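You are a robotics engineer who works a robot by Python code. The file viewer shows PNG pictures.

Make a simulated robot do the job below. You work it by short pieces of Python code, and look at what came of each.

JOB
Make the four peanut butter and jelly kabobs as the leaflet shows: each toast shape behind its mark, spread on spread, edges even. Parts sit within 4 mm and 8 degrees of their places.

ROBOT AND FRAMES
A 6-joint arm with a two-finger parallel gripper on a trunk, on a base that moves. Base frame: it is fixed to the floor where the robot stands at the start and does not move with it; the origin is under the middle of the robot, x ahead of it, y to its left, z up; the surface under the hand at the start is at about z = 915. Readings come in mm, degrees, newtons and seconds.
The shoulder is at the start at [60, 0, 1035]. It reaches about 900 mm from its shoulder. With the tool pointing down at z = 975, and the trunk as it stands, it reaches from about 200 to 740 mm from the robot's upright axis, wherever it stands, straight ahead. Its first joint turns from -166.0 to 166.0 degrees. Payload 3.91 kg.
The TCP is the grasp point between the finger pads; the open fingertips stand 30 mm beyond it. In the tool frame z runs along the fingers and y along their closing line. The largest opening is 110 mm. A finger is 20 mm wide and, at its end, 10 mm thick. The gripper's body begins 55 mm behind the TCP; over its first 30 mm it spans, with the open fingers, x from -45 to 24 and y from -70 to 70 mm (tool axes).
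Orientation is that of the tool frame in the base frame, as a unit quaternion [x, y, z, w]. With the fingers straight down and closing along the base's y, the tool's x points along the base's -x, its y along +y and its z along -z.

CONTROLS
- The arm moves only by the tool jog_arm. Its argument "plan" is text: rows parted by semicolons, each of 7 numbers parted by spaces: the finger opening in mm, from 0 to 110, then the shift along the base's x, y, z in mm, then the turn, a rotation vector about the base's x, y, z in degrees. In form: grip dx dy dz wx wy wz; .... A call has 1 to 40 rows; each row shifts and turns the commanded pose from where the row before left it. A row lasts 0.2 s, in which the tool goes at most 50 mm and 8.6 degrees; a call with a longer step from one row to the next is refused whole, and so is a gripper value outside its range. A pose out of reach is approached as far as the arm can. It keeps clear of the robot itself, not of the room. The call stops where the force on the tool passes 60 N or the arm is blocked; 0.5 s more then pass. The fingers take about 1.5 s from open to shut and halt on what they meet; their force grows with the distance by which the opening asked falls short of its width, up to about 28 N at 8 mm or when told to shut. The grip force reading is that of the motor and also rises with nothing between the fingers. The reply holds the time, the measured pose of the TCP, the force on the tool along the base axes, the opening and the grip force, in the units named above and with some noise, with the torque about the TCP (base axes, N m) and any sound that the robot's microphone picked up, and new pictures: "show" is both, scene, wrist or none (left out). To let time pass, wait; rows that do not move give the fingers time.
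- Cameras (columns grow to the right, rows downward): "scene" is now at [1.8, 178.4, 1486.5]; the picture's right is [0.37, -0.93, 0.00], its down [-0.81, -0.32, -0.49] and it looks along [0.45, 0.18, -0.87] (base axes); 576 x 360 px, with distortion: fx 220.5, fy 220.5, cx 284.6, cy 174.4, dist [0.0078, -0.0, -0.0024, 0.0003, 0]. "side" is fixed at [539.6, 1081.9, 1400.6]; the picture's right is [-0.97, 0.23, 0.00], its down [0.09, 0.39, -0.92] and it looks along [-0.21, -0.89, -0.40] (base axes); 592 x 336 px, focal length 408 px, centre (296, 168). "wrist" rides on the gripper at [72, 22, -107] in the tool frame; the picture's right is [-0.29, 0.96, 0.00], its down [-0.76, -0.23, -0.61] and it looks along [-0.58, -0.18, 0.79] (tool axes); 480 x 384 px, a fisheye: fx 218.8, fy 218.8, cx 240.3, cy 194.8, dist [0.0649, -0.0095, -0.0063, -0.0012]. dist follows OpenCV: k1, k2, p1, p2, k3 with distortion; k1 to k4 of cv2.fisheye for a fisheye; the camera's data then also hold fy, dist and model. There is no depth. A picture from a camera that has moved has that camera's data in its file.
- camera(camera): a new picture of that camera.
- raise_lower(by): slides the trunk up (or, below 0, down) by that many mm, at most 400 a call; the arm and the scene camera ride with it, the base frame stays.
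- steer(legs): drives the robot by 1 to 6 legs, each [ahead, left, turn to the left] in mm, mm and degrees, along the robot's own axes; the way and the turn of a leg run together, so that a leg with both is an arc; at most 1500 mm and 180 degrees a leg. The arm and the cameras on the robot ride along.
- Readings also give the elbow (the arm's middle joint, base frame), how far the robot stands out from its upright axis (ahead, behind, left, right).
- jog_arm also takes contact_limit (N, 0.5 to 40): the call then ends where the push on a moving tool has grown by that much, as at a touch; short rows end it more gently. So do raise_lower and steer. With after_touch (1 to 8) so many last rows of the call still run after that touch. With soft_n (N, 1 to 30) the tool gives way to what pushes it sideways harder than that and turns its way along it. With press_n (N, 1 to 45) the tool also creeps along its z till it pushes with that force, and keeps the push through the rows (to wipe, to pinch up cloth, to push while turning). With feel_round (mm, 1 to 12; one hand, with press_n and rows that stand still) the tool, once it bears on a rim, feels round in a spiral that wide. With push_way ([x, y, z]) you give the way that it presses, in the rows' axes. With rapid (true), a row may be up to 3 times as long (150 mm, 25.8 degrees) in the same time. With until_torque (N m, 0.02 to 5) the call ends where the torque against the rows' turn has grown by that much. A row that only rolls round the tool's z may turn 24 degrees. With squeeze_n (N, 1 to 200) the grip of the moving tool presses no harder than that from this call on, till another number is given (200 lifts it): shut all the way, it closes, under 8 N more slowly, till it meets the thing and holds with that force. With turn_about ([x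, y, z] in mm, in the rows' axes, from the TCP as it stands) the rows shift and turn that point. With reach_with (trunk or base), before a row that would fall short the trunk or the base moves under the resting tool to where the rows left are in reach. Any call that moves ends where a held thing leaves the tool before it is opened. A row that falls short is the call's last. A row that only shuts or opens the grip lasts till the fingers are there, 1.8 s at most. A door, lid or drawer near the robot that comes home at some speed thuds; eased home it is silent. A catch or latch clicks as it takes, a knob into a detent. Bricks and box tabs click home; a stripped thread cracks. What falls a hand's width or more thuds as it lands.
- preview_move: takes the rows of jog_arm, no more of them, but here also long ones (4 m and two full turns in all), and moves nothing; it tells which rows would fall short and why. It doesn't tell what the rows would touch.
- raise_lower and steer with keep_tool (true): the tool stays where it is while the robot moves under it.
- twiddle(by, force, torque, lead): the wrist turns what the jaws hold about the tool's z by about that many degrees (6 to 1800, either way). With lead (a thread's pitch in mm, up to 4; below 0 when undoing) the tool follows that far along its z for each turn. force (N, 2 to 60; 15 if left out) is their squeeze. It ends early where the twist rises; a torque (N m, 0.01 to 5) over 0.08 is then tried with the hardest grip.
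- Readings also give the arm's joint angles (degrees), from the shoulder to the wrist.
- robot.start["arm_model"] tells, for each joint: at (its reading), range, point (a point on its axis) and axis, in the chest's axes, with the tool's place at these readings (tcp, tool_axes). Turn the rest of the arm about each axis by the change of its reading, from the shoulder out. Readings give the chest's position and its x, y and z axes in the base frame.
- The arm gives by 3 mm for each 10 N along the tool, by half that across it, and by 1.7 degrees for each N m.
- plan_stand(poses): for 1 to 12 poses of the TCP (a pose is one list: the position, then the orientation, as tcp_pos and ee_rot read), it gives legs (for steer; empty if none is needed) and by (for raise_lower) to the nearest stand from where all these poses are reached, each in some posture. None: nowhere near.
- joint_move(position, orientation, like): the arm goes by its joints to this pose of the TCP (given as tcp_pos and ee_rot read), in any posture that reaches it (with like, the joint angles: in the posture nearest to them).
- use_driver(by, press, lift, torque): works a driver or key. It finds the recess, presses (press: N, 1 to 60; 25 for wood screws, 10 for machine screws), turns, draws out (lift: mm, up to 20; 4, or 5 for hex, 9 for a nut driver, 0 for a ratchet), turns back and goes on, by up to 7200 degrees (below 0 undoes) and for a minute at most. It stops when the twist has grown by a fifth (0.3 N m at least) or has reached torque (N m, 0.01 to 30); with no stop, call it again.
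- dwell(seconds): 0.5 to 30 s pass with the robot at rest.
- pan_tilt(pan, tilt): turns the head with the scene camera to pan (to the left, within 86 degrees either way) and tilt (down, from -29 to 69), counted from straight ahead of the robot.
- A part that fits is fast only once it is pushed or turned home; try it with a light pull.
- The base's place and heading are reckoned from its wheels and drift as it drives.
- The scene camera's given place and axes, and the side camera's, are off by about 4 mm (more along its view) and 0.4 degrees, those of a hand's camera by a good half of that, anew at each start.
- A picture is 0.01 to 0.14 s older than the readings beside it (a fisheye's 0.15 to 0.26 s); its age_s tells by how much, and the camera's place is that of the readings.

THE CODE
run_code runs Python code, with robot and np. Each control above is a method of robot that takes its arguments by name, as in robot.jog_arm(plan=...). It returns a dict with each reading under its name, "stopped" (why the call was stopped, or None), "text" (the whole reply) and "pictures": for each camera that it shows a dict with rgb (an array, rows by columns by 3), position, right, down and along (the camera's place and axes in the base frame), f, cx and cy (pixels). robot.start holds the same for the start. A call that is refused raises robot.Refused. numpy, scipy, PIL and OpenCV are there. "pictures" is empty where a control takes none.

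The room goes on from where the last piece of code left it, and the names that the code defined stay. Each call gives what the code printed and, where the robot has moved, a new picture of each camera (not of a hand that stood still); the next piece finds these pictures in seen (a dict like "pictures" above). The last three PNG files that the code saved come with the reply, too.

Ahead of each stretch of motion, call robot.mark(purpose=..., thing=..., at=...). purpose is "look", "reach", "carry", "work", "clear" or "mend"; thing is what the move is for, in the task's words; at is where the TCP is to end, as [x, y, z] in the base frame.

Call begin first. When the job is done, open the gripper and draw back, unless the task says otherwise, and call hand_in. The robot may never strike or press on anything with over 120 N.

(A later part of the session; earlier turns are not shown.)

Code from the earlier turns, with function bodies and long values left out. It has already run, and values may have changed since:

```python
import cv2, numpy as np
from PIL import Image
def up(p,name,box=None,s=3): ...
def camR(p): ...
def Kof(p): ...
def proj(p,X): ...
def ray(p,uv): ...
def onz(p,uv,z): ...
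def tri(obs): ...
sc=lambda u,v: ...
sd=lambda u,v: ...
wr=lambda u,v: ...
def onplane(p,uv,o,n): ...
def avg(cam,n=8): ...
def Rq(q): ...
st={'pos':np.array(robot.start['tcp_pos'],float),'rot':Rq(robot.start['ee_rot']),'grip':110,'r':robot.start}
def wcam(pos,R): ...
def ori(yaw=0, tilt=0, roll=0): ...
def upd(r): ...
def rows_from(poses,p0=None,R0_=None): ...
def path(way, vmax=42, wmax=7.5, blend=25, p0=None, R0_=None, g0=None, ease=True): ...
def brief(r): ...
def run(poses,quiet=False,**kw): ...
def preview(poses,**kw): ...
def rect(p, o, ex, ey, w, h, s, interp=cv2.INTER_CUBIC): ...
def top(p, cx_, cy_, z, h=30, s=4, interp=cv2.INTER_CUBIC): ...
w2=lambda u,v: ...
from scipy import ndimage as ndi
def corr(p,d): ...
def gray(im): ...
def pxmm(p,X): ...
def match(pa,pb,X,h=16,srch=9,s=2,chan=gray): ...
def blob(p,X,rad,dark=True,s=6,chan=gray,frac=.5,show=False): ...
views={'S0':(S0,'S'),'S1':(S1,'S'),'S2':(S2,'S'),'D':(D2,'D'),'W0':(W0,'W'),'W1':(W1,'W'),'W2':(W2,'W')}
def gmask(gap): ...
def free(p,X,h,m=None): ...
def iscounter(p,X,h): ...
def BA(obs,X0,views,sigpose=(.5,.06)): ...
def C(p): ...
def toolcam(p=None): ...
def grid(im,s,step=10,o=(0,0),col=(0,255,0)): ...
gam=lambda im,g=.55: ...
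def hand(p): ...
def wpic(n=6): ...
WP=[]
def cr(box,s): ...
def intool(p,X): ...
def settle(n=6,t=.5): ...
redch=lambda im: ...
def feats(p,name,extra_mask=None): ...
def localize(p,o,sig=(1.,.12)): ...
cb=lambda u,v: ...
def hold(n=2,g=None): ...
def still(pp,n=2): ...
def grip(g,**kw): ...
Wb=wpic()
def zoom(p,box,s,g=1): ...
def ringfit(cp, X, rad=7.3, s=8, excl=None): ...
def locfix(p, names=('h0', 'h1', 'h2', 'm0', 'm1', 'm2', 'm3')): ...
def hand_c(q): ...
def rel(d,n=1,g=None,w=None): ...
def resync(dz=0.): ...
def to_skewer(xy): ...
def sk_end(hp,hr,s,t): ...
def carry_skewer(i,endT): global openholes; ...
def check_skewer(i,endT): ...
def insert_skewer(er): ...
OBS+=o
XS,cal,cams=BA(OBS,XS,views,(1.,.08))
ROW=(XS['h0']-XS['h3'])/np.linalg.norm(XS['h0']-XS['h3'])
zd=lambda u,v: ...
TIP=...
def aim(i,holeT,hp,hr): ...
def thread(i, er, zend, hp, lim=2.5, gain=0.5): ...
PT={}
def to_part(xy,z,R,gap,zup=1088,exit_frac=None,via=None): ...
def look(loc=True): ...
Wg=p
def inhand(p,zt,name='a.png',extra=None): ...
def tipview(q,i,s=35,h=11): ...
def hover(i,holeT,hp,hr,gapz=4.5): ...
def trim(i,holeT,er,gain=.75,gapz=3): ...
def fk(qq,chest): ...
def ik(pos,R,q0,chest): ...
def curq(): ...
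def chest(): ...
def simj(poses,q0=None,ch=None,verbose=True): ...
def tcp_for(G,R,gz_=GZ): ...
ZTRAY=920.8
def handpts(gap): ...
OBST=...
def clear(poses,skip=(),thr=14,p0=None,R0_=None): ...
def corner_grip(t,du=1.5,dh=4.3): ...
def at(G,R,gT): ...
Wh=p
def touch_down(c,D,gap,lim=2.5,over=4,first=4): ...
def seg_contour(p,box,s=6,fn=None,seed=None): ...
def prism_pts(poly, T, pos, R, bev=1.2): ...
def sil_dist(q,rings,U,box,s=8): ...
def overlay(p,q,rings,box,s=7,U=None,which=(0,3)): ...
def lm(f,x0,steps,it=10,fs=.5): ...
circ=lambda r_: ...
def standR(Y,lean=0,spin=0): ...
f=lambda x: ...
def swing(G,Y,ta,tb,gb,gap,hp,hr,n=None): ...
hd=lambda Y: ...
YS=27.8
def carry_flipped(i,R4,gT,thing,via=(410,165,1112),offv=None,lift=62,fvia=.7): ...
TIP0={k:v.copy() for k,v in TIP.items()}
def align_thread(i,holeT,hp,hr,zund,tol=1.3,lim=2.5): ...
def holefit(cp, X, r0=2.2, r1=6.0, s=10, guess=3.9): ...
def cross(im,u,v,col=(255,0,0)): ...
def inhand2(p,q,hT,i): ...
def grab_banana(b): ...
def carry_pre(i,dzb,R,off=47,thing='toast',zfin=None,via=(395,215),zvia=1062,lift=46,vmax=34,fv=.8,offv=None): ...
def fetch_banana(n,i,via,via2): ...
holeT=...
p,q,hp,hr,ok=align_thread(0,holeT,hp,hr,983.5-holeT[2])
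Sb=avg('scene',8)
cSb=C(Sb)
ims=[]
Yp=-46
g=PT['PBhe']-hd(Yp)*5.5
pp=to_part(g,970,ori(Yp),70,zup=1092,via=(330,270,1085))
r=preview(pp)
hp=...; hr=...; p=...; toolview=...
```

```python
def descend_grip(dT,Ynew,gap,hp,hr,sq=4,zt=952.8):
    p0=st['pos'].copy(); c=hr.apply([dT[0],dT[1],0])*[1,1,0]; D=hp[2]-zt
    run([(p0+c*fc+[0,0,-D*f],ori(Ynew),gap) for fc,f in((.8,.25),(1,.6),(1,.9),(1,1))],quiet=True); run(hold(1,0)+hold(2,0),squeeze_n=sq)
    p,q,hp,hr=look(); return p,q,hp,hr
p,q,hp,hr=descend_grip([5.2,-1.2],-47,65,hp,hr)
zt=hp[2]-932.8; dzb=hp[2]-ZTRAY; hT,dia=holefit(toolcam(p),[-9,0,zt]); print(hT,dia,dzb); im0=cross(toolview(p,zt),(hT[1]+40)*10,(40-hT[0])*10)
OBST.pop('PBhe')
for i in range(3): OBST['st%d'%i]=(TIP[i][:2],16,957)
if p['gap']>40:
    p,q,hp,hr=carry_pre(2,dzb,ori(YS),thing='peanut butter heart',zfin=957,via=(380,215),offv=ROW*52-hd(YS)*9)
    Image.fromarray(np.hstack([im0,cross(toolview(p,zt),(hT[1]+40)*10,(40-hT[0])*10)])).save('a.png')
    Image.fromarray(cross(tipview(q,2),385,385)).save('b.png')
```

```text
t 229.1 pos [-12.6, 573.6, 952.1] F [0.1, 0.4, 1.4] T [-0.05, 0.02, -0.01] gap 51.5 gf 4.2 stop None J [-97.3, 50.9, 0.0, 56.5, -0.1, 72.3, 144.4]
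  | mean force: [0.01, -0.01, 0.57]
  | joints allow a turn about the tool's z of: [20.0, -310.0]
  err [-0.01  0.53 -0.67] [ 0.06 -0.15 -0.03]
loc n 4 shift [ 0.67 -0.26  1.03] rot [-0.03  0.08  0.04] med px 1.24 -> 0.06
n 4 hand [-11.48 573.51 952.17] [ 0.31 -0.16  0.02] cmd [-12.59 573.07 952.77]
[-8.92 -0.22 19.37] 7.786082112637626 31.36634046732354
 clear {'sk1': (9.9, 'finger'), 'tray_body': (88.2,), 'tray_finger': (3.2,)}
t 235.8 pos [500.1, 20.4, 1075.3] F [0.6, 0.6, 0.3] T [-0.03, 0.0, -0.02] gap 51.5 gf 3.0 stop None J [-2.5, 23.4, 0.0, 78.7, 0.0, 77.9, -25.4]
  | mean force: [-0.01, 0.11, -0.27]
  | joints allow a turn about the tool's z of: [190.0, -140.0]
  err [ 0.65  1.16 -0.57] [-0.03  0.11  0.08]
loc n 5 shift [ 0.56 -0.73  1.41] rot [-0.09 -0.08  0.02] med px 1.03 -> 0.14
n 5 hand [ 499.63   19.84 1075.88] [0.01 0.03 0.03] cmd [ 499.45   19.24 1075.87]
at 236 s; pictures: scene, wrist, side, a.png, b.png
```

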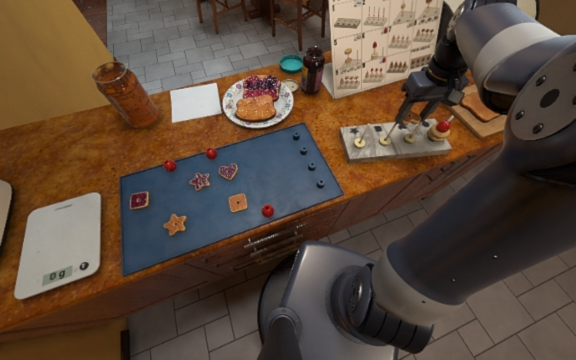

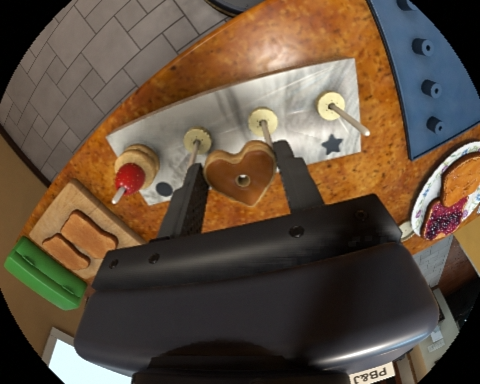

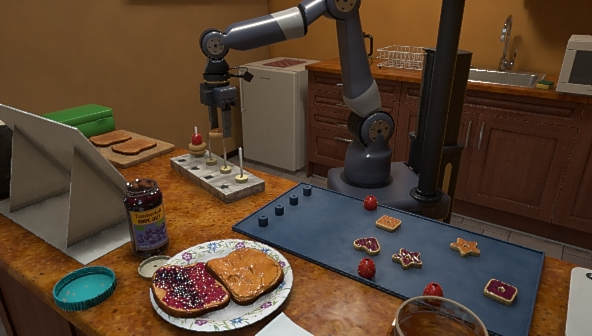

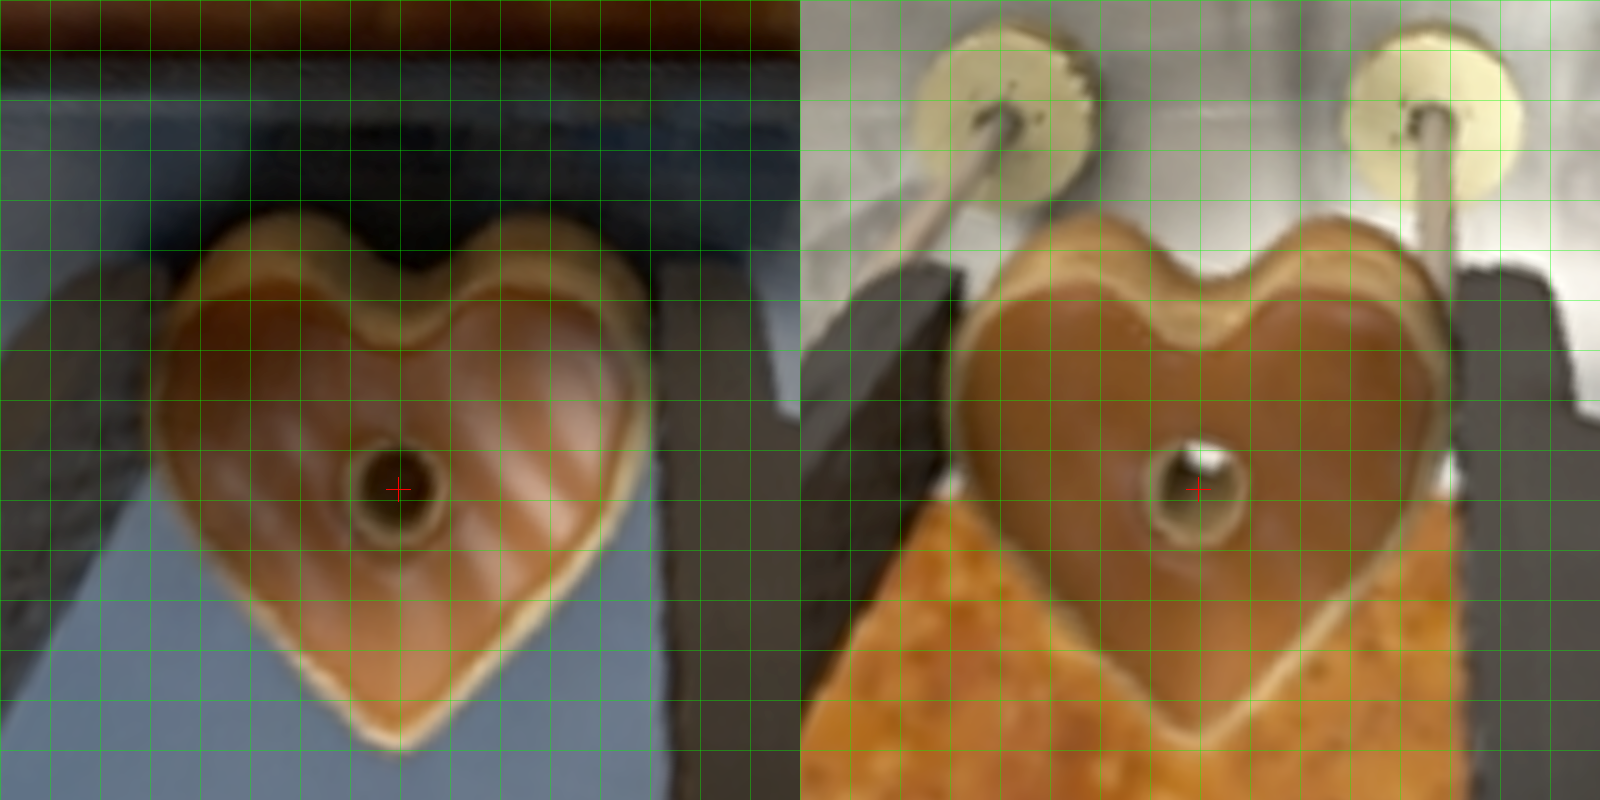

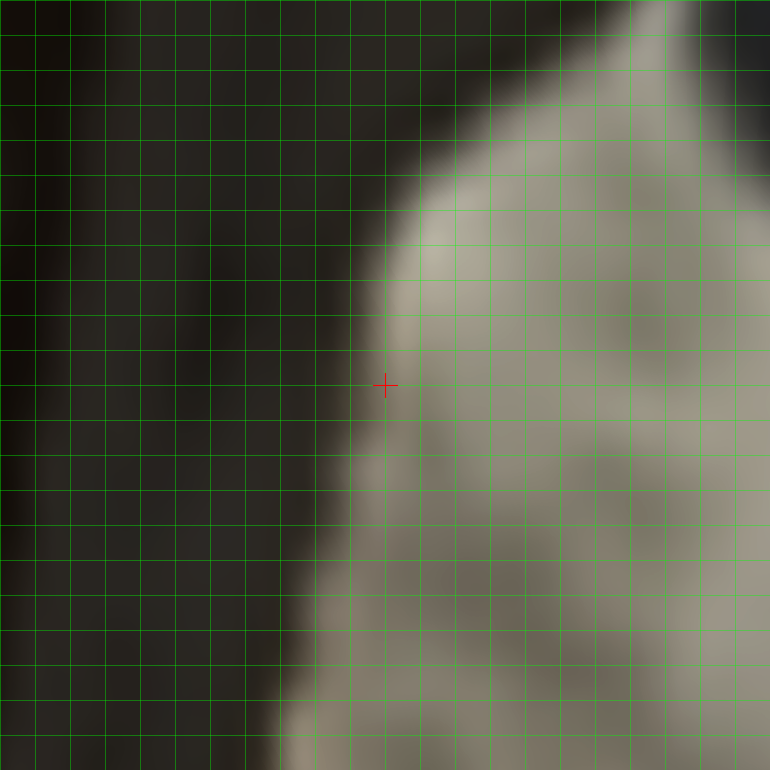

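```python
def bp(im):
    g=gray(im); g=np.log(g+15); return (ndi.gaussian_filter(g,1.2)-ndi.gaussian_filter(g,9,mode='nearest')).astype(np.float32)
for k,p_ in enumerate(WP):
    if p_['hp'][2]>1040 and p_['hp'][0]>400: print(k,p_['hp'].round(),round(p_['gap']),end=' | ')
def partmask(p):
    m=np.zeros((384,480),np.uint8); cp=C(p)
    if p['gap']>10: cv2.circle(m,(240,165),int(p['gap']*.85+8),1,-1)
    for i in range(4):
        pts_=[[TIP[i][0]+r_*np.cos(a),TIP[i][1]+r_*np.sin(a),z] for z,r_ in STACK[i] for a in np.arange(0,6.3,.6)]
        cv2.fillConvexPoly(m,cv2.convexHull(proj(cp,pts_).astype(np.int32)),1)
    return cv2.dilate(m,np.ones((5,5),np.uint8))
STACK={i:[(945,9),(1037,4)] for i in range(4)}
def onstand(X,mg):
    d=np.array(X)-XS['h0']; a=d@ROW; b=d@hd(YS); return -231-38+mg<a<38-mg and -44+mg<b<70-mg
def nearstand(X,mg): return onstand(X,-mg)
kb=[k for k,p_ in enumerate(WP) if p_ is Wb][0]; print(kb)
```

```text
2 [ 566.  -94. 1065.] 5 | 3 [ 566.  -89. 1057.] 5 | 4 [ 566.  -91. 1055.] 5 | 7 [ 532.  -22. 1058.] 5 | 9 [ 498.   46. 1054.] 5 | 11 [ 458.  114. 1057.] 5 | 14 [ 550.  -62. 1080.] 26 | 15 [ 550.  -62. 1079.] 27 | 16 [ 568.  -91. 1074.] 27 | 21 [ 546.  -51. 1075.] 49 | 22 [ 566.  -90. 1074.] 49 | 23 [ 568.  -89. 1070.] 49 | 32 [ 519. -101. 1074.] 43 | 33 [ 558.  -97. 1066.] 43 | 38 [ 546.  -55. 1078.] 32 | 39 [ 566.  -90. 1072.] 32 | 46 [ 513.   13. 1076.] 27 | 47 [ 531.  -21. 1070.] 27 | 48 [ 531.  -22. 1067.] 27 | 52 [ 476.   83. 1076.] 27 | 53 [ 496.   45. 1070.] 27 | 54 [ 495.   44. 1068.] 27 | 58 [ 440.  151. 1077.] 26 | 59 [ 461.  114. 1072.] 26 | 63 [ 499.   21. 1074.] 52 | 2
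at 236 s; pictures: none, as the robot has not moved
```

```python
STACK={i:[(945,17),(957,17),(1037,4)] for i in range(3)}; STACK[3]=[(945,27),(982,27),(1015,17),(1037,4)]
def match2(pa,pb,X,h,srch,s=2):
    ra=1/pxmm(pa,X)[1]; rb=1/pxmm(pb,X)[1]
    A=bp(top(pa,X[0],X[1],X[2],h,s)); B=bp(top(pb,X[0],X[1],X[2],h+srch,s))
    if ra<rb: A=ndi.gaussian_filter(A,0.35*s*np.sqrt(rb**2-ra**2))
    else: B=ndi.gaussian_filter(B,0.35*s*np.sqrt(ra**2-rb**2))
    c=cv2.matchTemplate(B,A,cv2.TM_CCOEFF_NORMED); j,i=np.unravel_index(c.argmax(),c.shape)
    if min(i,j)==0 or max(i,j)==c.shape[0]-1: return None,0
    w=c[j-1:j+2,i-1:i+2]; gx=(w[1,2]-w[1,0])/2; gy=(w[2,1]-w[0,1])/2
    H=np.array([[w[1,2]-2*w[1,1]+w[1,0],(w[2,2]+w[0,0]-w[0,2]-w[2,0])/4],[0,w[2,1]-2*w[1,1]+w[0,1]]]); H[1,0]=H[0,1]
    ev=np.linalg.eigvalsh(-H)
    if ev[0]<=0 or ev[0]<.12*ev[1]: return None,0
    di,dj=-np.linalg.solve(H,[gx,gy])
    return proj(pb,np.array(X)+[-((j+dj)/s-srch),-((i+di)/s-srch),0])[0],c[j,i]
sel=[2,11,15,21,32,33,46,52,58]; LV={}
for k in sel:
    p_=WP[k]; LV[k]=localize(p_,feats(p_,'x')); views['V%d'%k]=(p_,'W'); OBS+=feats(p_,'V%d'%k); cams['V%d'%k]=LV[k]
MK={k:gmask(WP[k]['gap'])|partmask(WP[k]) for k in sel}
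REF2={}; new=[]
cand=[('cn%d_%d'%(x,y),np.array([x,y,914.5]),14) for x in range(340,760,26) for y in range(-300,300,26) if not nearstand([x,y,945],22)]
cand+=[('hn%d_%d'%(a,b),XS['h0']+ROW*a+hd(YS)*b,11) for a in range(-255,30,19) for b in(-30,-8,14,34,54)]
for n,X,h_ in cand:
    ks=[k for k in sel if free(LV[k],X,h_+3,MK[k]) and pxmm(LV[k],X)[1]>.35 and (n[0]=='h' or iscounter(LV[k],X,h_))]
    if len(ks)<3: continue
    ks.sort(key=lambda k:-pxmm(LV[k],X)[1]); o=[]
    for k in ks[1:]:
        uv,c_=match2(LV[ks[0]],LV[k],X,h_,4)
        if c_>.75: o.append((n,'V%d'%k,uv,.4))
    if len(o)>=2:
        ruv=proj(LV[ks[0]],X)[0]; new+=o+[(n,'V%d'%ks[0],ruv,.4)]; REF2[n]=('V%d'%ks[0],ruv,h_); XS[n]=X
print(len(REF2),sum(n[0]=='h' for n in REF2),len(new))
OBS+=new; XSold=dict(XS); calold=cal
XSn,cal,cams2=BA(OBS,XS,views,(1.,.08)); XS.update(XSn); cams.update(cams2)
for n in('h0','h1','h2','h3'): print(n,XS[n],XS[n]-XSold[n])
```

```text
loc n 19 shift [-0.35 -0.83  0.02] rot [0.   0.02 0.04] med px 0.2 -> 0.08
loc n 10 shift [-0.19 -1.02  1.66] rot [-0.    0.03  0.07] med px 0.73 -> 0.25
loc n 17 shift [ 0.5  -0.41 -0.11] rot [-0.03 -0.02  0.08] med px 0.59 -> 0.07
loc n 13 shift [-0.39 -1.02  0.47] rot [-0.02  0.04  0.09] med px 0.26 -> 0.08
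loc n 38 shift [-1.64 -0.13  0.66] rot [0.04 0.07 0.11] med px 0.44 -> 0.14
loc n 37 shift [-1.22 -0.86  0.93] rot [0.01 0.08 0.05] med px 0.52 -> 0.1
loc n 11 shift [-0.2  -0.67 -0.4 ] rot [-0.01  0.04  0.02] med px 0.37 -> 0.18
loc n 9 shift [-0.31 -0.7   0.11] rot [ 0.03 -0.03 -0.04] med px 0.67 -> 0.09
loc n 18 shift [-1.09 -0.24  0.53] rot [-0.01 -0.01 -0.01] med px 0.54 -> 0.11
52 6 213
W [ 0.61 -0.68 -2.62 -0.07  0.08  0.18] +- [0.45 0.56 1.13 0.05 0.04 0.06]
S [ 5.62 -1.72  4.31 -0.29 -0.02 -0.06]
D [ 0.29  1.91 -0.42 -0.14 -0.25 -0.21]
planes [914.33 944.49 932.36] [1.16 1.16 1.26]
D 51 med px 0.11 
S0 4 med px 0.26 
S1 77 med px 0.1 
V11 23 med px 0.14 [-0.46  0.78 -0.96  0.01  0.02  0.02]
V15 52 med px 0.05 [ 0.06  0.49  0.63 -0.03 -0.03  0.05]
V2 52 med px 0.04 [-0.11  0.04 -0.39  0.01 -0.03 -0.01]
V21 42 med px 0.06 [-0.34  0.22 -0.61 -0.    0.01  0.04]
V32 65 med px 0.05 [-0.48  0.26 -0.28  0.   -0.01  0.06]
V33 61 med px 0.05 [ 0.19  0.08 -0.66 -0.01 -0.   -0.01]
V46 38 med px 0.09 [-0.12 -0.45  0.94  0.02  0.07  0.03]
V52 24 med px 0.08 [-0.26 -0.51  0.22  0.01 -0.02 -0.03]
V58 28 med px 0.08 [ 0.13 -0.49 -0.54  0.    0.01 -0.02]
W0 52 med px 0.06 [ 1.06 -0.44  0.28 -0.03  0.05 -0.02]
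W1 16 med px 0.09 [ 0.31  0.01 -0.04 -0.01 -0.02  0.03]
W2 68 med px 0.05 [ 0.59 -0.64  0.45 -0.02 -0.    0.01]
Wa 38 med px 0.06 [-0.32  0.59 -0.18 -0.01 -0.02 -0.07]
Wd 20 med px 0.04 [-0.71 -0.48  0.64  0.03  0.01  0.03]
We 12 med px 0.06 [ 0.39 -0.63 -0.05  0.03 -0.   -0.02]
Wf 11 med px 0.05 [ 0.33  0.86  0.12 -0.01 -0.01 -0.05]
h0 [459.85 113.25 944.48] [ 0.5   0.41 -0.14]
h1 [496.11  45.43 944.49] [ 0.53  0.57 -0.14]
h2 [532.3  -22.48 944.48] [ 0.56  0.73 -0.14]
h3 [567.92 -90.97 944.49] [ 0.55  0.87 -0.14]
at 236 s; pictures: none, as the robot has not moved
```

```python
feats0=feats
def feats(p,name,extra_mask=None):
    pm=partmask(p) if p['hp'][0]>330 and p['hp'][1]<280 else None
    out=[o for o in feats0(p,name,pm) if o[0] not in REF2]; cp=C(p); m=gmask(p['gap'])
    if pm is not None: m=m|pm
    for n,(rv,ruv,h_) in REF2.items():
        X=XS[n]
        if not free(cp,X,h_+2,m) or pxmm(cp,X)[1]<.3: continue
        Xr=onz(cams[rv],[ruv],X[2])[0]; uv,c_=match2(cams[rv],cp,Xr,h_,6)
        if c_>.7: out.append((n,name,uv,.4))
    return out
ZT=1035.4; ZTRAY=920.7
for i in range(4): TIP[i]=XS['h%d'%i]*[1,1,0]+[0,0,ZT]
p=WP[-1]; q=localize(p,feats(p,'x')); hp,hr=hand_c(q); print(hp)
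rows=[]
for k,cq,ids in((46,cams['V46'],(2,1,0)),(52,cams['V52'],(2,1,0)),(58,cams['V58'],(2,1,0)),(63,q,(2,1,0))):
    rows.append(np.hstack([cross(grid(gam(top(cq,TIP[i][0],TIP[i][1],ZT,8,20),1.2),20,2),160,160) for i in ids]))
Image.fromarray(np.vstack(rows)).save('a.png')
hT,dia=holefit(toolcam(WP[-2]),[-9,0,zt]); print(hT)
```

```text
loc n 22 shift [ 1.73 -0.07  1.23] rot [ 0.04 -0.04 -0.06] med px 1.18 -> 0.08
[ 500.54   20.54 1075.53]
[-9.13 -0.46 19.37]
at 236 s; pictures: a.png
```

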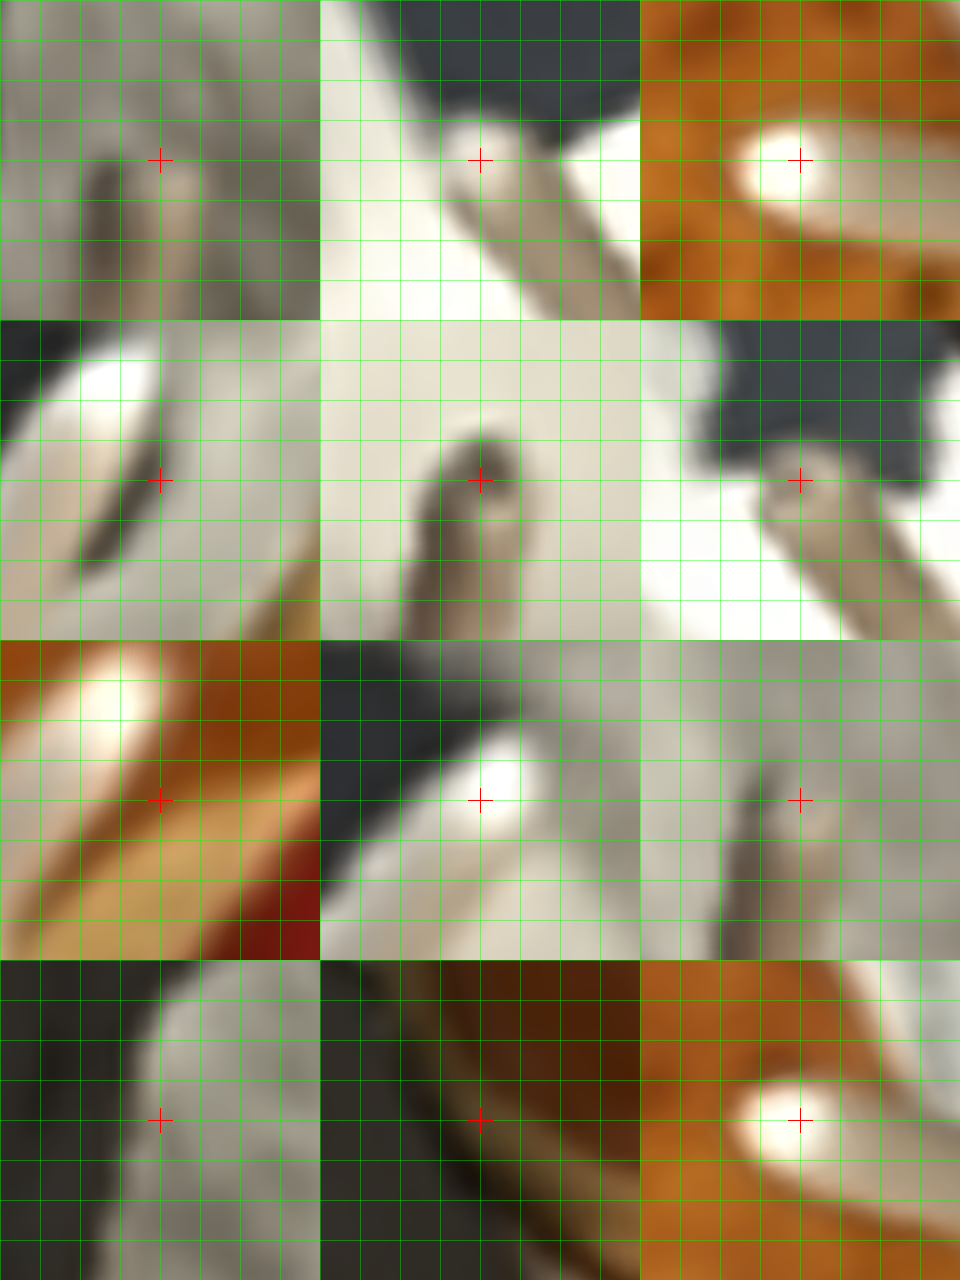

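```python
Sb=avg('scene',6); Db=avg('side',6); cSb=locfix(Sb,('m0','m1')); cDb=locfix(Db,('m1','m2'))
def skline(p,cp,i,tip,box,s,g_=.9):
    im=zoom(p,box,s,g_).copy()
    for tp,col in((XS['h%d'%i]*[1,1,0]+[0,0,ZT],(0,0,255)),(tip,(0,255,0))):
        a=XS['h%d'%i]-[0,0,10]; P_=np.array([a+(tp-a)*f for f in np.linspace(.22,1,8)])
        for u in (proj(cp,P_)-box[:2]+.5)*s-.5: cv2.circle(im,tuple(u.round().astype(int)),2,col,-1)
    return im
t2=TIP[2]+[5.0,2.1,0]
Image.fromarray(np.hstack([skline(p,q,2,t2,np.array([175,125,215,185]),13),skline(Sb,cSb,2,t2,np.array([400,100,440,160]),13),skline(Db,cDb,2,t2,np.array([190,118,230,178]),13)])).save('a.png')
```

```text
fix 2 [-0.18  0.12  0.  ]
 fix 2 [-0.24 -0.06  0.  ]
at 236 s; pictures: a.png
```

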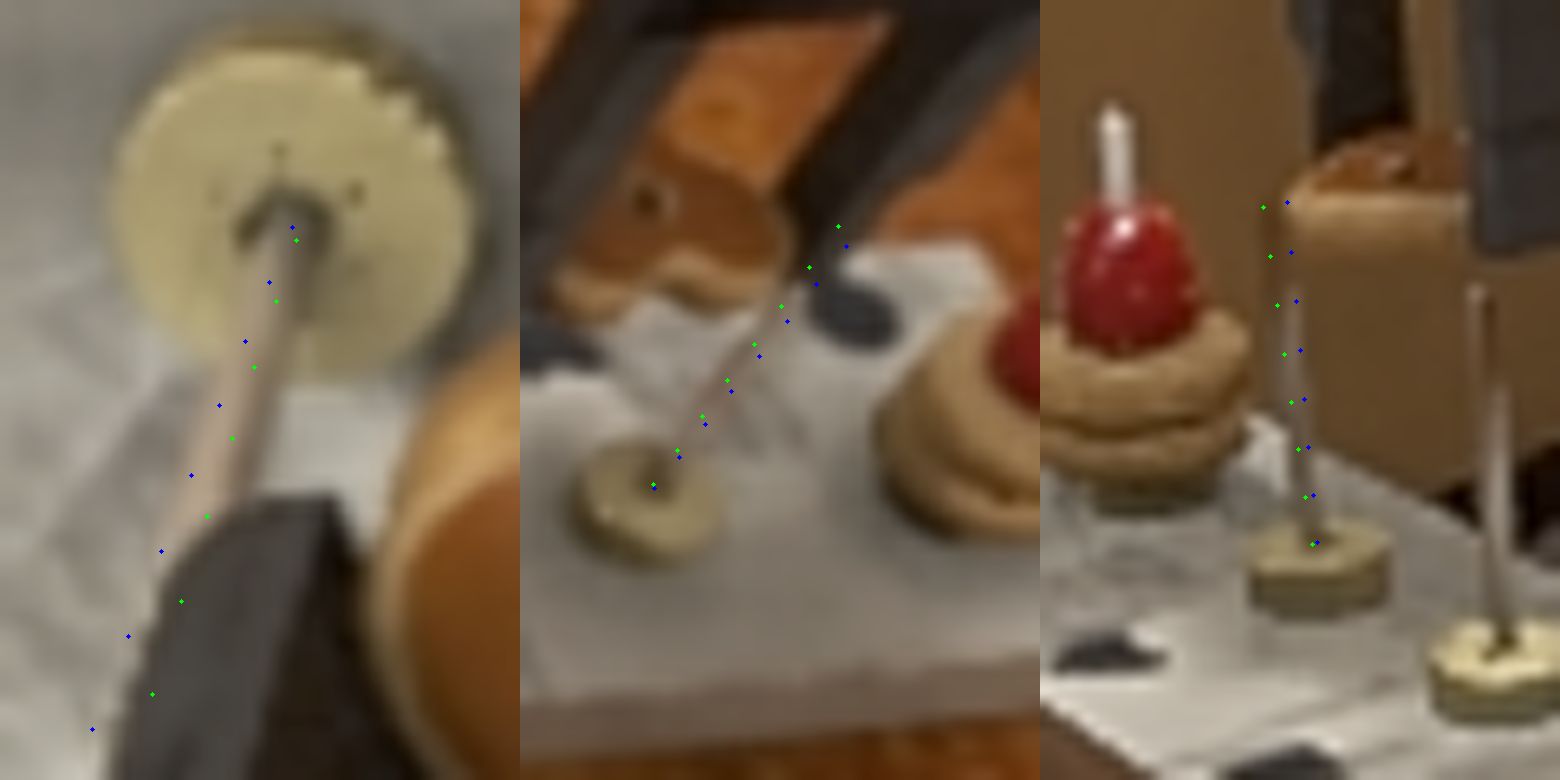

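```python
def thread(i,er,zend,hp,lim=2.5,gain=.5):
    p0=st['pos'].copy(); R=st['rot']; c=np.array([er[0]*gain,er[1]*gain,0]); D=hp[2]-zend
    back=(XS['h%d'%i]-TIP[i])*[1,1,0]
    if np.linalg.norm(back)<1.2: back*=0
    dz=[2,4,6,9,12,16]; dz+=list(np.linspace(16,D-6,int(np.ceil((D-22)/5))+1)[1:])+[D-3,D]
    r=run([(p0+c+back*np.clip((d-12)/24,0,1)+[0,0,-d],R,st['grip']) for d in dz],contact_limit=lim)
    if r['stopped']:
        d=p0[2]-st['pos'][2]; st['pos'][:2]=(p0+c+back*np.clip((d-12)/24,0,1))[:2]; st['rot']=R
    return r
TIP[2]=t2.copy(); holeT=np.array([-9.1,-.45,dzb])
p,q,hp,hr,ok=align_thread(2,holeT,hp,hr,956.2,tol=1.1)
Image.fromarray(np.hstack([zoom(p,(180,110,300,230),6,.8),grid(gam(top(q,TIP[2][0],TIP[2][1],969,40,9),.8),9,10)])).save('a.png')
```

```text
tip - hole [ 28.59 -44.77  -8.74]
loc n 31 shift [-0.05 -0.46  1.06] rot [ 0.08 -0.01 -0.03] med px 0.48 -> 0.06
n 31 hand [ 527.29  -24.98 1071.79] [0.   0.14 0.12] cmd [ 528.04  -25.53 1071.63]
tip - hole [ 1.83  0.74 -5.  ]
loc n 32 shift [-0.61  0.77  0.67] rot [-0.01  0.08 -0.08] med px 1.01 -> 0.07
n 32 hand [ 528.81  -24.6  1069.4 ] [-0.02  0.2   0.12] cmd [ 529.14  -25.08 1069.63]
tip - hole [ 0.35  0.37 -2.61]
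t 243.0 pos [524.6, -28.6, 988.7] F [-0.5, 0.5, 1.1] T [0.01, -0.04, 0.01] gap 51.5 gf 3.6 stop stopped in row 20: the force on the tool changed by as much as was asked; the commanded pose now lies on the row's line, as far along as the tool got J [3.5, 32.4, 0.0, 81.7, 0.0, 65.9, -31.3]
  | joints allow a turn about the tool's z of: [200.0, -140.0]
  | stopped in row 20: the force on the tool changed by as much as was asked; the commanded pose now lies on the row's line, as far along as the tool got
  err [0. 0. 0.] [0. 0. 0.]
loc n 17 shift [0.79 0.25 0.64] rot [-0.1   0.01 -0.06] med px 1.21 -> 0.08
n 17 hand [523.96 -27.42 987.98] [-0.02  0.13  0.11] cmd [524.31 -27.   988.7 ]
underside at [532.14 -23.57 956.59] wanted z 956.2
at 243 s; pictures: scene, wrist, side, a.png
```

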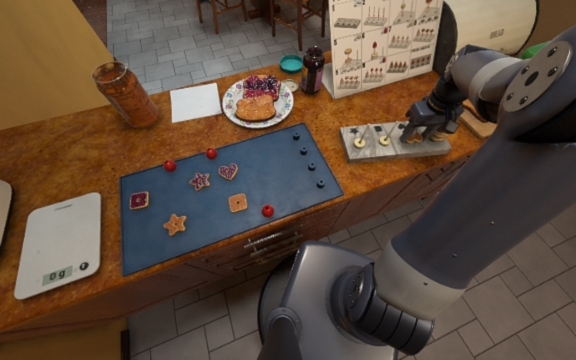

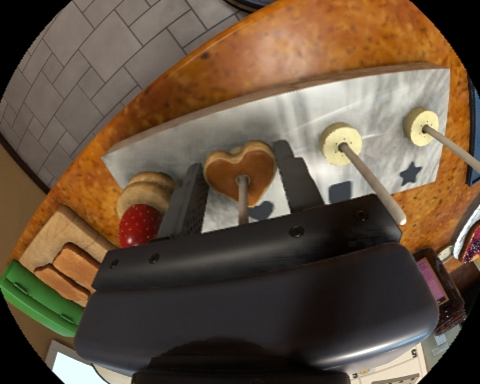

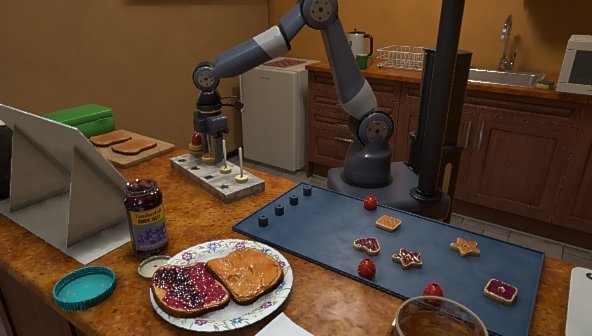

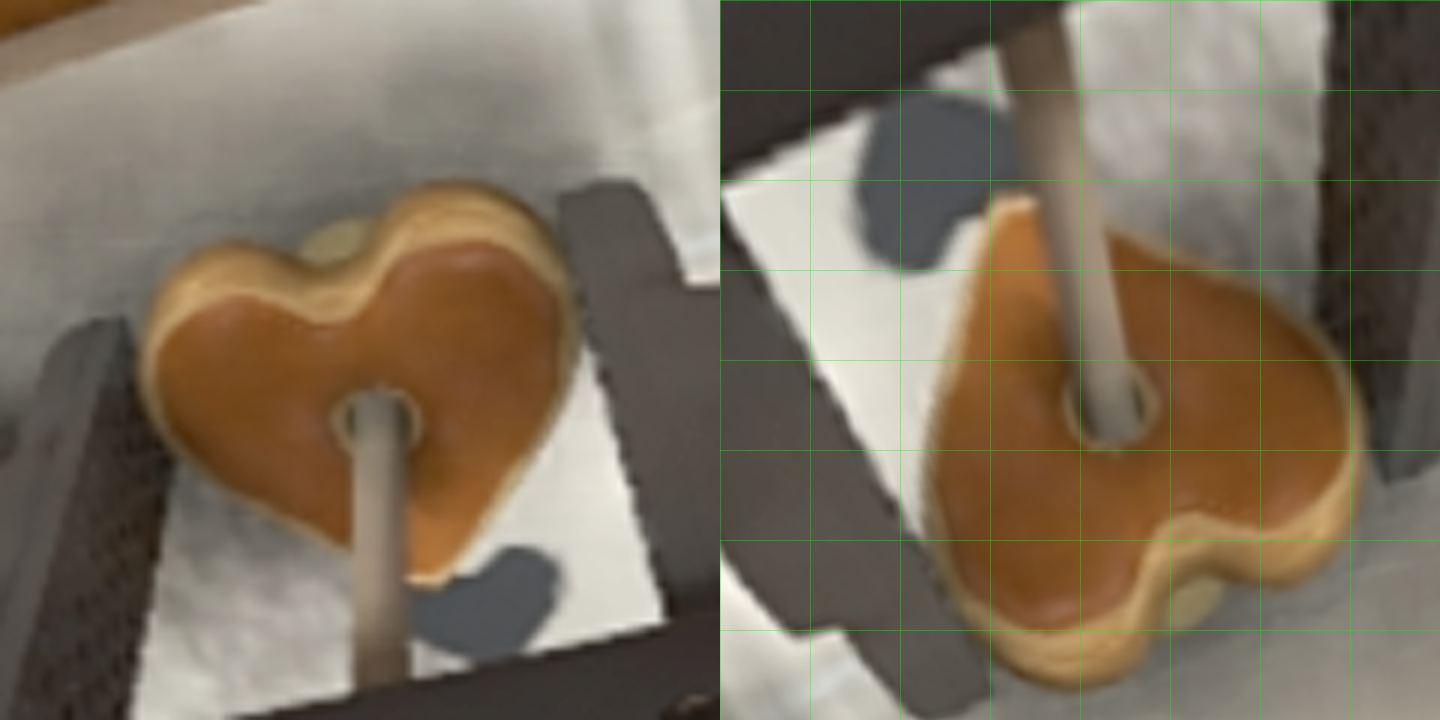

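```python
robot.mark(purpose='clear',thing='peanut butter heart',at=(st['pos']+[0,0,100]).tolist()); run(hold(1,56)+hold(1,64),quiet=True)
OBST['st2']=(TIP[2][:2],27,970); TIP[2]=XS['h2']*[1,1,0]+[0,0,ZT]
g=np.array([165.2,370.3,932.5]); Yp=37.2
pp=to_part(g,970,ori(Yp),62,zup=1092,via=(390,165,1090)); clear(pp,skip=('PBsq',),thr=10)
robot.mark(purpose='reach',thing='peanut butter square',at=[g[0],g[1],953])
run(still(pp,3)); p,q,hp,hr=look()
Image.fromarray(toolview(p,hp[2]-932.6)).save('a.png')
```

```text
clear {'st2': (5.1, 'finger'), 'st3': (4.9, 'finger'), 'tray_body': (104.3,)}
t 248.5 pos [163.0, 371.5, 969.9] F [-0.4, 0.7, -0.5] T [0.01, 0.04, 0.02] gap 62.5 gf 0.0 stop None J [-74.3, 23.4, 0.0, 99.1, 0.4, 57.4, 37.1]
  | mean force: [0.05, -0.08, 0.0]
  | joints allow a turn about the tool's z of: [130.0, -210.0]
  err [-2.2  1.2 -0.1] [-0.    0.36 -0.11]
n 2 hand [163.04 371.79 968.5 ] [ 0.07  0.44 -0.14] cmd [165.2 370.3 970. ]
at 249 s; pictures: scene, wrist, side, a.png
```

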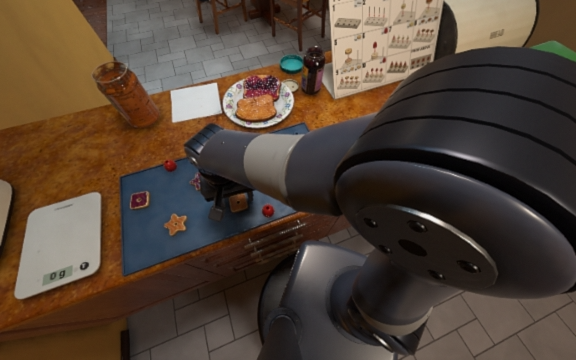

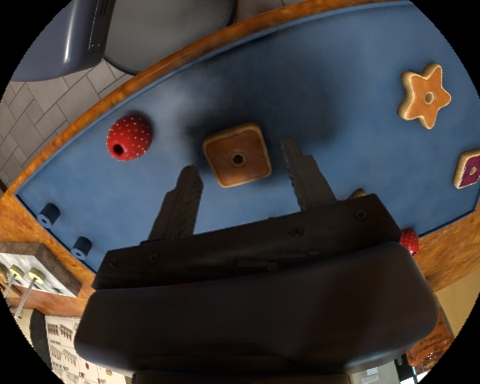

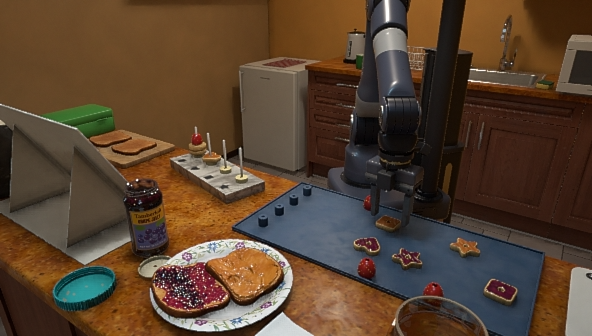

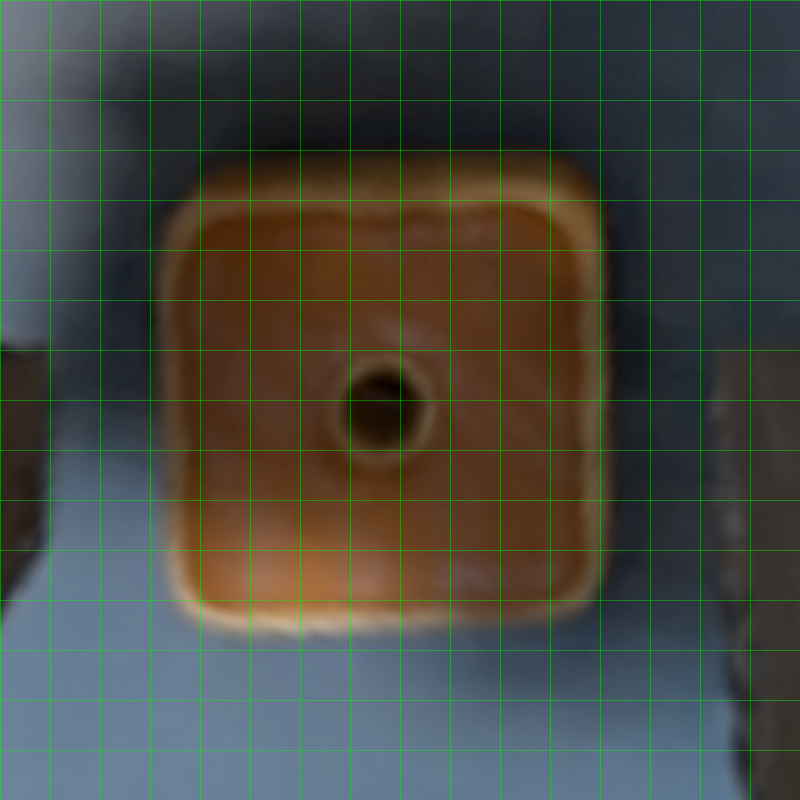

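```python
def look(loc=True):
    p=wpic(); o=feats(p,'x') if loc else []
    if len(o)>=3: q=localize(p,o)
    else:
        q=C(p); q['position']=q['position']+.4*(st['mpos']-p['hp'])
    hp,hr=hand_c(q); print('n',len(o),'hand',hp,(hr*st['rot'].inv()).as_rotvec(degrees=True),'cmd',st['pos']); return p,q,hp,hr
hp[2]=969.2
p,q,hp,hr=descend_grip([-.7,-1.2],38.5,56,hp,hr,zt=953)
zt=hp[2]-932.8; dzb=hp[2]-ZTRAY; hT,dia=holefit(toolcam(p),[0,0,zt]); print(hT,dia,dzb); im0=cross(toolview(p,zt),(hT[1]+40)*10,(40-hT[0])*10)
OBST.pop('PBsq'); STACK[2]=[(945,17),(957,30),(970,30),(1037,6)]
def tips3(q,ids=(2,1,0)): return np.hstack([cross(grid(gam(top(q,TIP[i][0],TIP[i][1],ZT,9,22),1.2),22,2,(1,1)),198,198) for i in ids])
if p['gap']>36:
    p,q,hp,hr=carry_pre(1,dzb,ori(YS),thing='peanut butter square',zfin=957,via=(385,205),offv=ROW*53)
    Image.fromarray(np.hstack([im0,cross(toolview(p,zt),(hT[1]+40)*10,(40-hT[0])*10)])).save('a.png')
    Image.fromarray(tips3(q)).save('b.png')
```

```text
t 252.3 pos [164.8, 369.5, 953.4] F [-0.2, -0.8, -0.4] T [0.0, -0.04, -0.02] gap 43.2 gf 4.0 stop None J [-74.0, 25.0, 0.0, 100.4, 0.1, 54.6, 35.3]
  | mean force: [-0.17, -0.09, 0.07]
  | joints allow a turn about the tool's z of: [130.0, -200.0]
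  err [-1.68 -0.26 -0.4 ] [-0.04  0.11  0.18]
n 1 hand [164.54 369.12 953.03] [-0.05  0.07  0.22] cmd [166.48 369.76 953.8 ]
[-0.55 -0.74 20.23] 8.027102139303212 32.334731033351886
 clear {'tray_body': (89.3,), 'tray_finger': (4.3,)}
t 256.4 pos [472.0, 90.5, 1075.9] F [0.3, -0.3, 0.4] T [-0.02, 0.02, -0.01] gap 43.2 gf 4.4 stop None J [-12.3, 20.6, 0.0, 82.5, 0.0, 77.0, -15.7]
  | mean force: [0.13, 0.06, -0.04]
  | joints allow a turn about the tool's z of: [180.0, -150.0]
  err [ 0.62 -1.8  -0.93] [-0.06  0.22  0.33]
loc n 23 shift [-0.44  0.6  -0.13] rot [ 0.04  0.03 -0.12] med px 0.65 -> 0.06
n 23 hand [ 470.86   90.57 1075.24] [-0.09  0.24  0.32] cmd [ 471.38   92.3  1076.83]
at 256 s; pictures: scene, wrist, side, a.png, b.png
```

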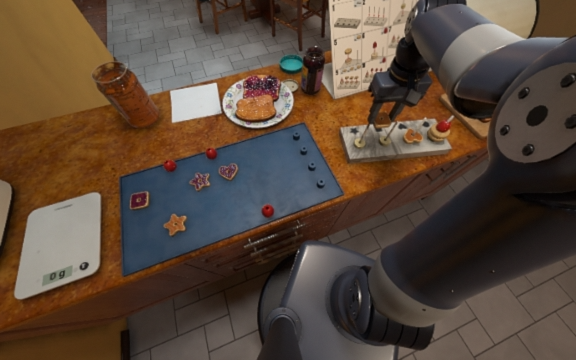

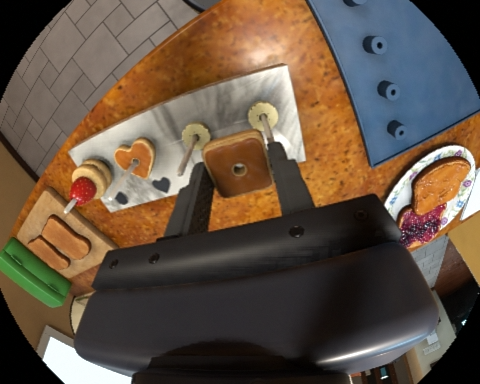

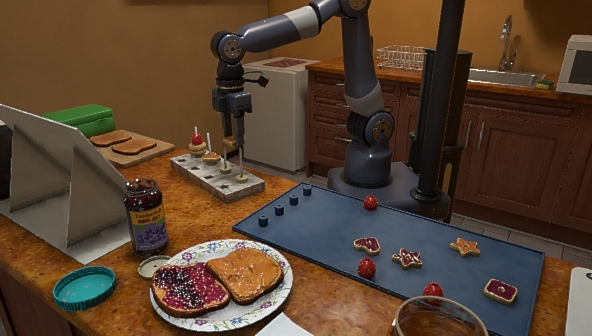

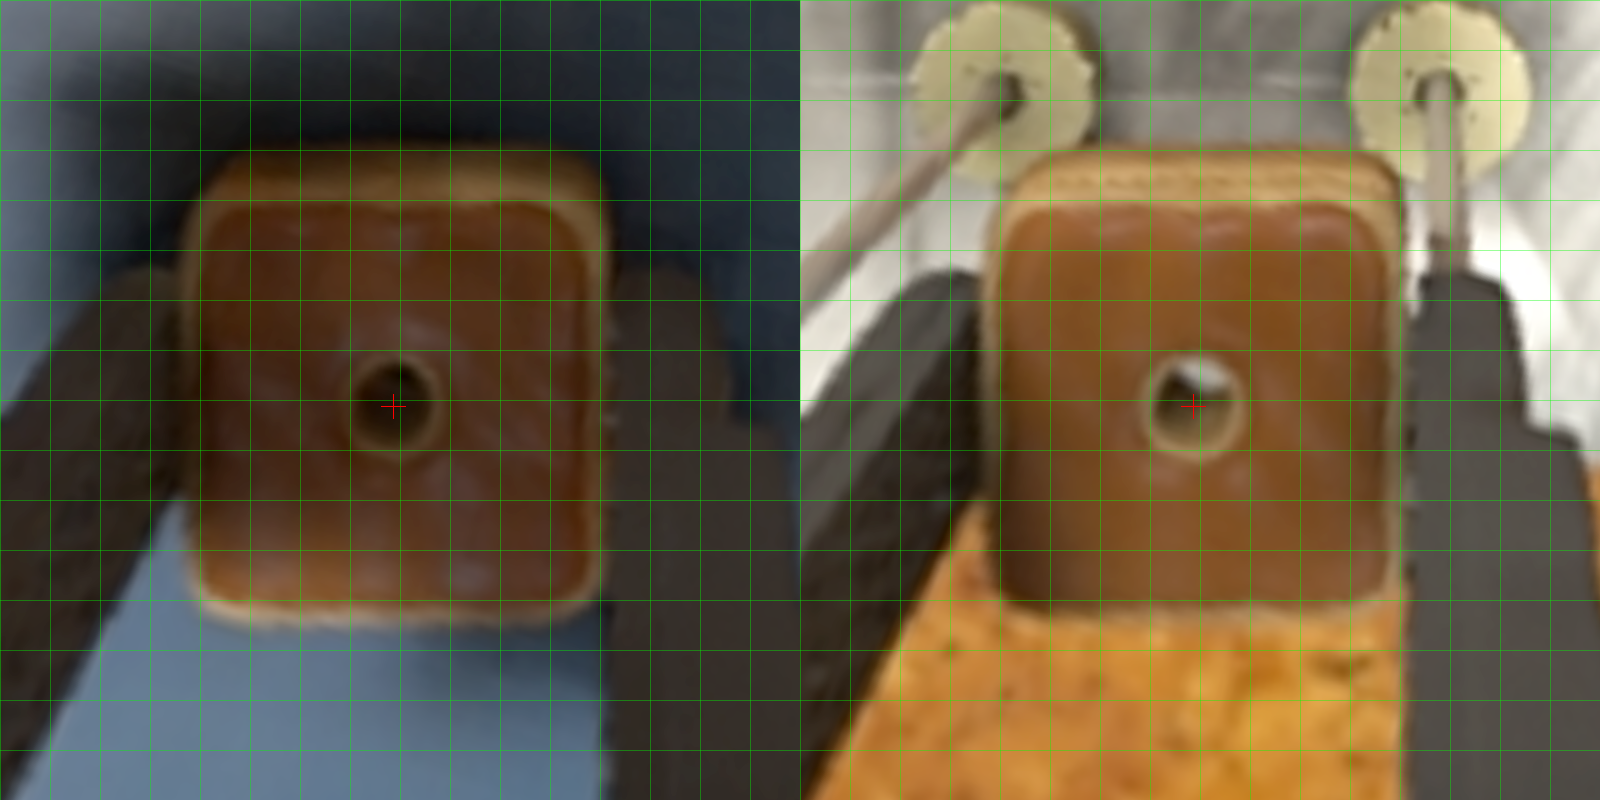

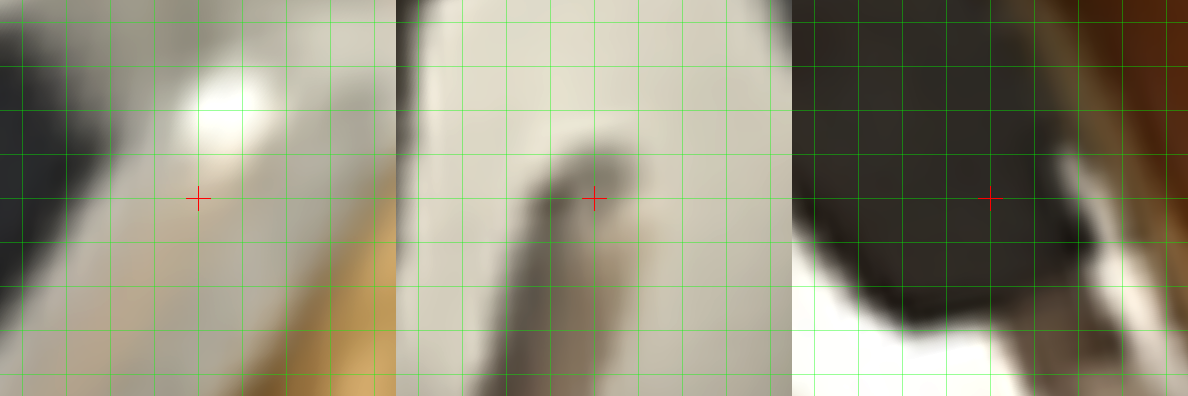

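```python
TIP[1]=XS['h1']*[1,1,0]+[.6,-.2,ZT]; TIP[2]=XS['h2']*[1,1,0]+[4,-1.4,ZT]; holeT=np.array([hT[0],hT[1],dzb])
p,q,hp,hr,ok=align_thread(1,holeT,hp,hr,956.2,tol=1.2)
Image.fromarray(zoom(p,(180,110,300,230),5,.8)).save('b.png')
if ok:
    robot.mark(purpose='clear',thing='peanut butter square',at=(st['pos']+[0,0,100]).tolist()); run(hold(1,49)+hold(1,58),quiet=True)
    OBST['st1']=(TIP[1][:2],22,970); STACK[1]=[(945,17),(957,31),(970,31),(1037,6)]
    Yp=47.5-36; g=np.array([54.2,490.8,932.5])
    # one point lies along Yp+180, toward the camera; the two gripped points lie 8.8 mm that way
    g=g-hd(Yp)*7.5; print(g)
    pp=to_part(g,970,ori(Yp),70,zup=1092,via=(350,210,1088)); clear(pp,skip=('PBst',),thr=10)
    print((47.5+72*np.arange(5))%360)
```

```text
tip - hole [ 25.16 -44.89  -7.5 ]
loc n 26 shift [ 0.47  0.68 -0.48] rot [-0.02 -0.03 -0.  ] med px 0.47 -> 0.08
n 26 hand [ 496.5    47.06 1073.22] [-0.09  0.22  0.33] cmd [ 496.53   47.41 1073.83]
tip - hole [-0.5  -1.38 -5.49]
loc n 23 shift [-0.41  0.86  0.19] rot [ 0.   -0.02 -0.02] med px 0.56 -> 0.07
n 23 hand [ 495.32   46.84 1070.69] [-0.08  0.22  0.33] cmd [ 496.23   46.58 1071.34]
tip - hole [ 0.69 -1.17 -2.95]
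loc n 23 shift [-0.4   0.84  0.12] rot [ 0.01 -0.02 -0.02] med px 0.57 -> 0.09
n 23 hand [ 495.31   46.83 1070.7 ] [-0.08  0.23  0.33] cmd [ 496.64   45.88 1071.34]
tip - hole [ 0.7  -1.16 -2.96]
loc n 23 shift [0.15 0.92 0.54] rot [-0.01 -0.07 -0.07] med px 0.51 -> 0.1
n 23 hand [ 495.33   45.71 1070.27] [-0.07  0.2   0.32] cmd [ 497.07   45.18 1071.34]
tip - hole [ 0.66 -0.05 -2.54]
t 265.8 pos [496.9, 45.8, 989.4] F [0.1, -1.1, 1.7] T [-0.03, -0.01, -0.01] gap 43.2 gf 4.2 stop stopped in row 20: the force on the tool changed by as much as was asked; the commanded pose now lies on the row's line, as far along as the tool got J [-5.9, 28.9, 0.0, 87.0, -0.1, 64.1, -22.1]
  | joints allow a turn about the tool's z of: [190.0, -150.0]
  | stopped in row 20: the force on the tool changed by as much as was asked; the commanded pose now lies on the row's line, as far along as the tool got
  err [0. 0. 0.] [0. 0. 0.]
loc n 10 shift [-0.18  1.55  0.07] rot [ 0.06  0.02 -0.06] med px 1.5 -> 0.1
n 10 hand [496.74  45.52 988.46] [-0.11  0.38  0.35] cmd [497.4   45.15 989.4 ]
underside at [497.36  45.06 956.12] wanted z 956.2
[ 46.85 489.3  932.5 ]
 clear {'st1': (8.1, 'finger'), 'tray_body': (104.3,)}
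[ 47.5 119.5 191.5 263.5 335.5]
at 267 s; pictures: scene, wrist, side, b.png
```

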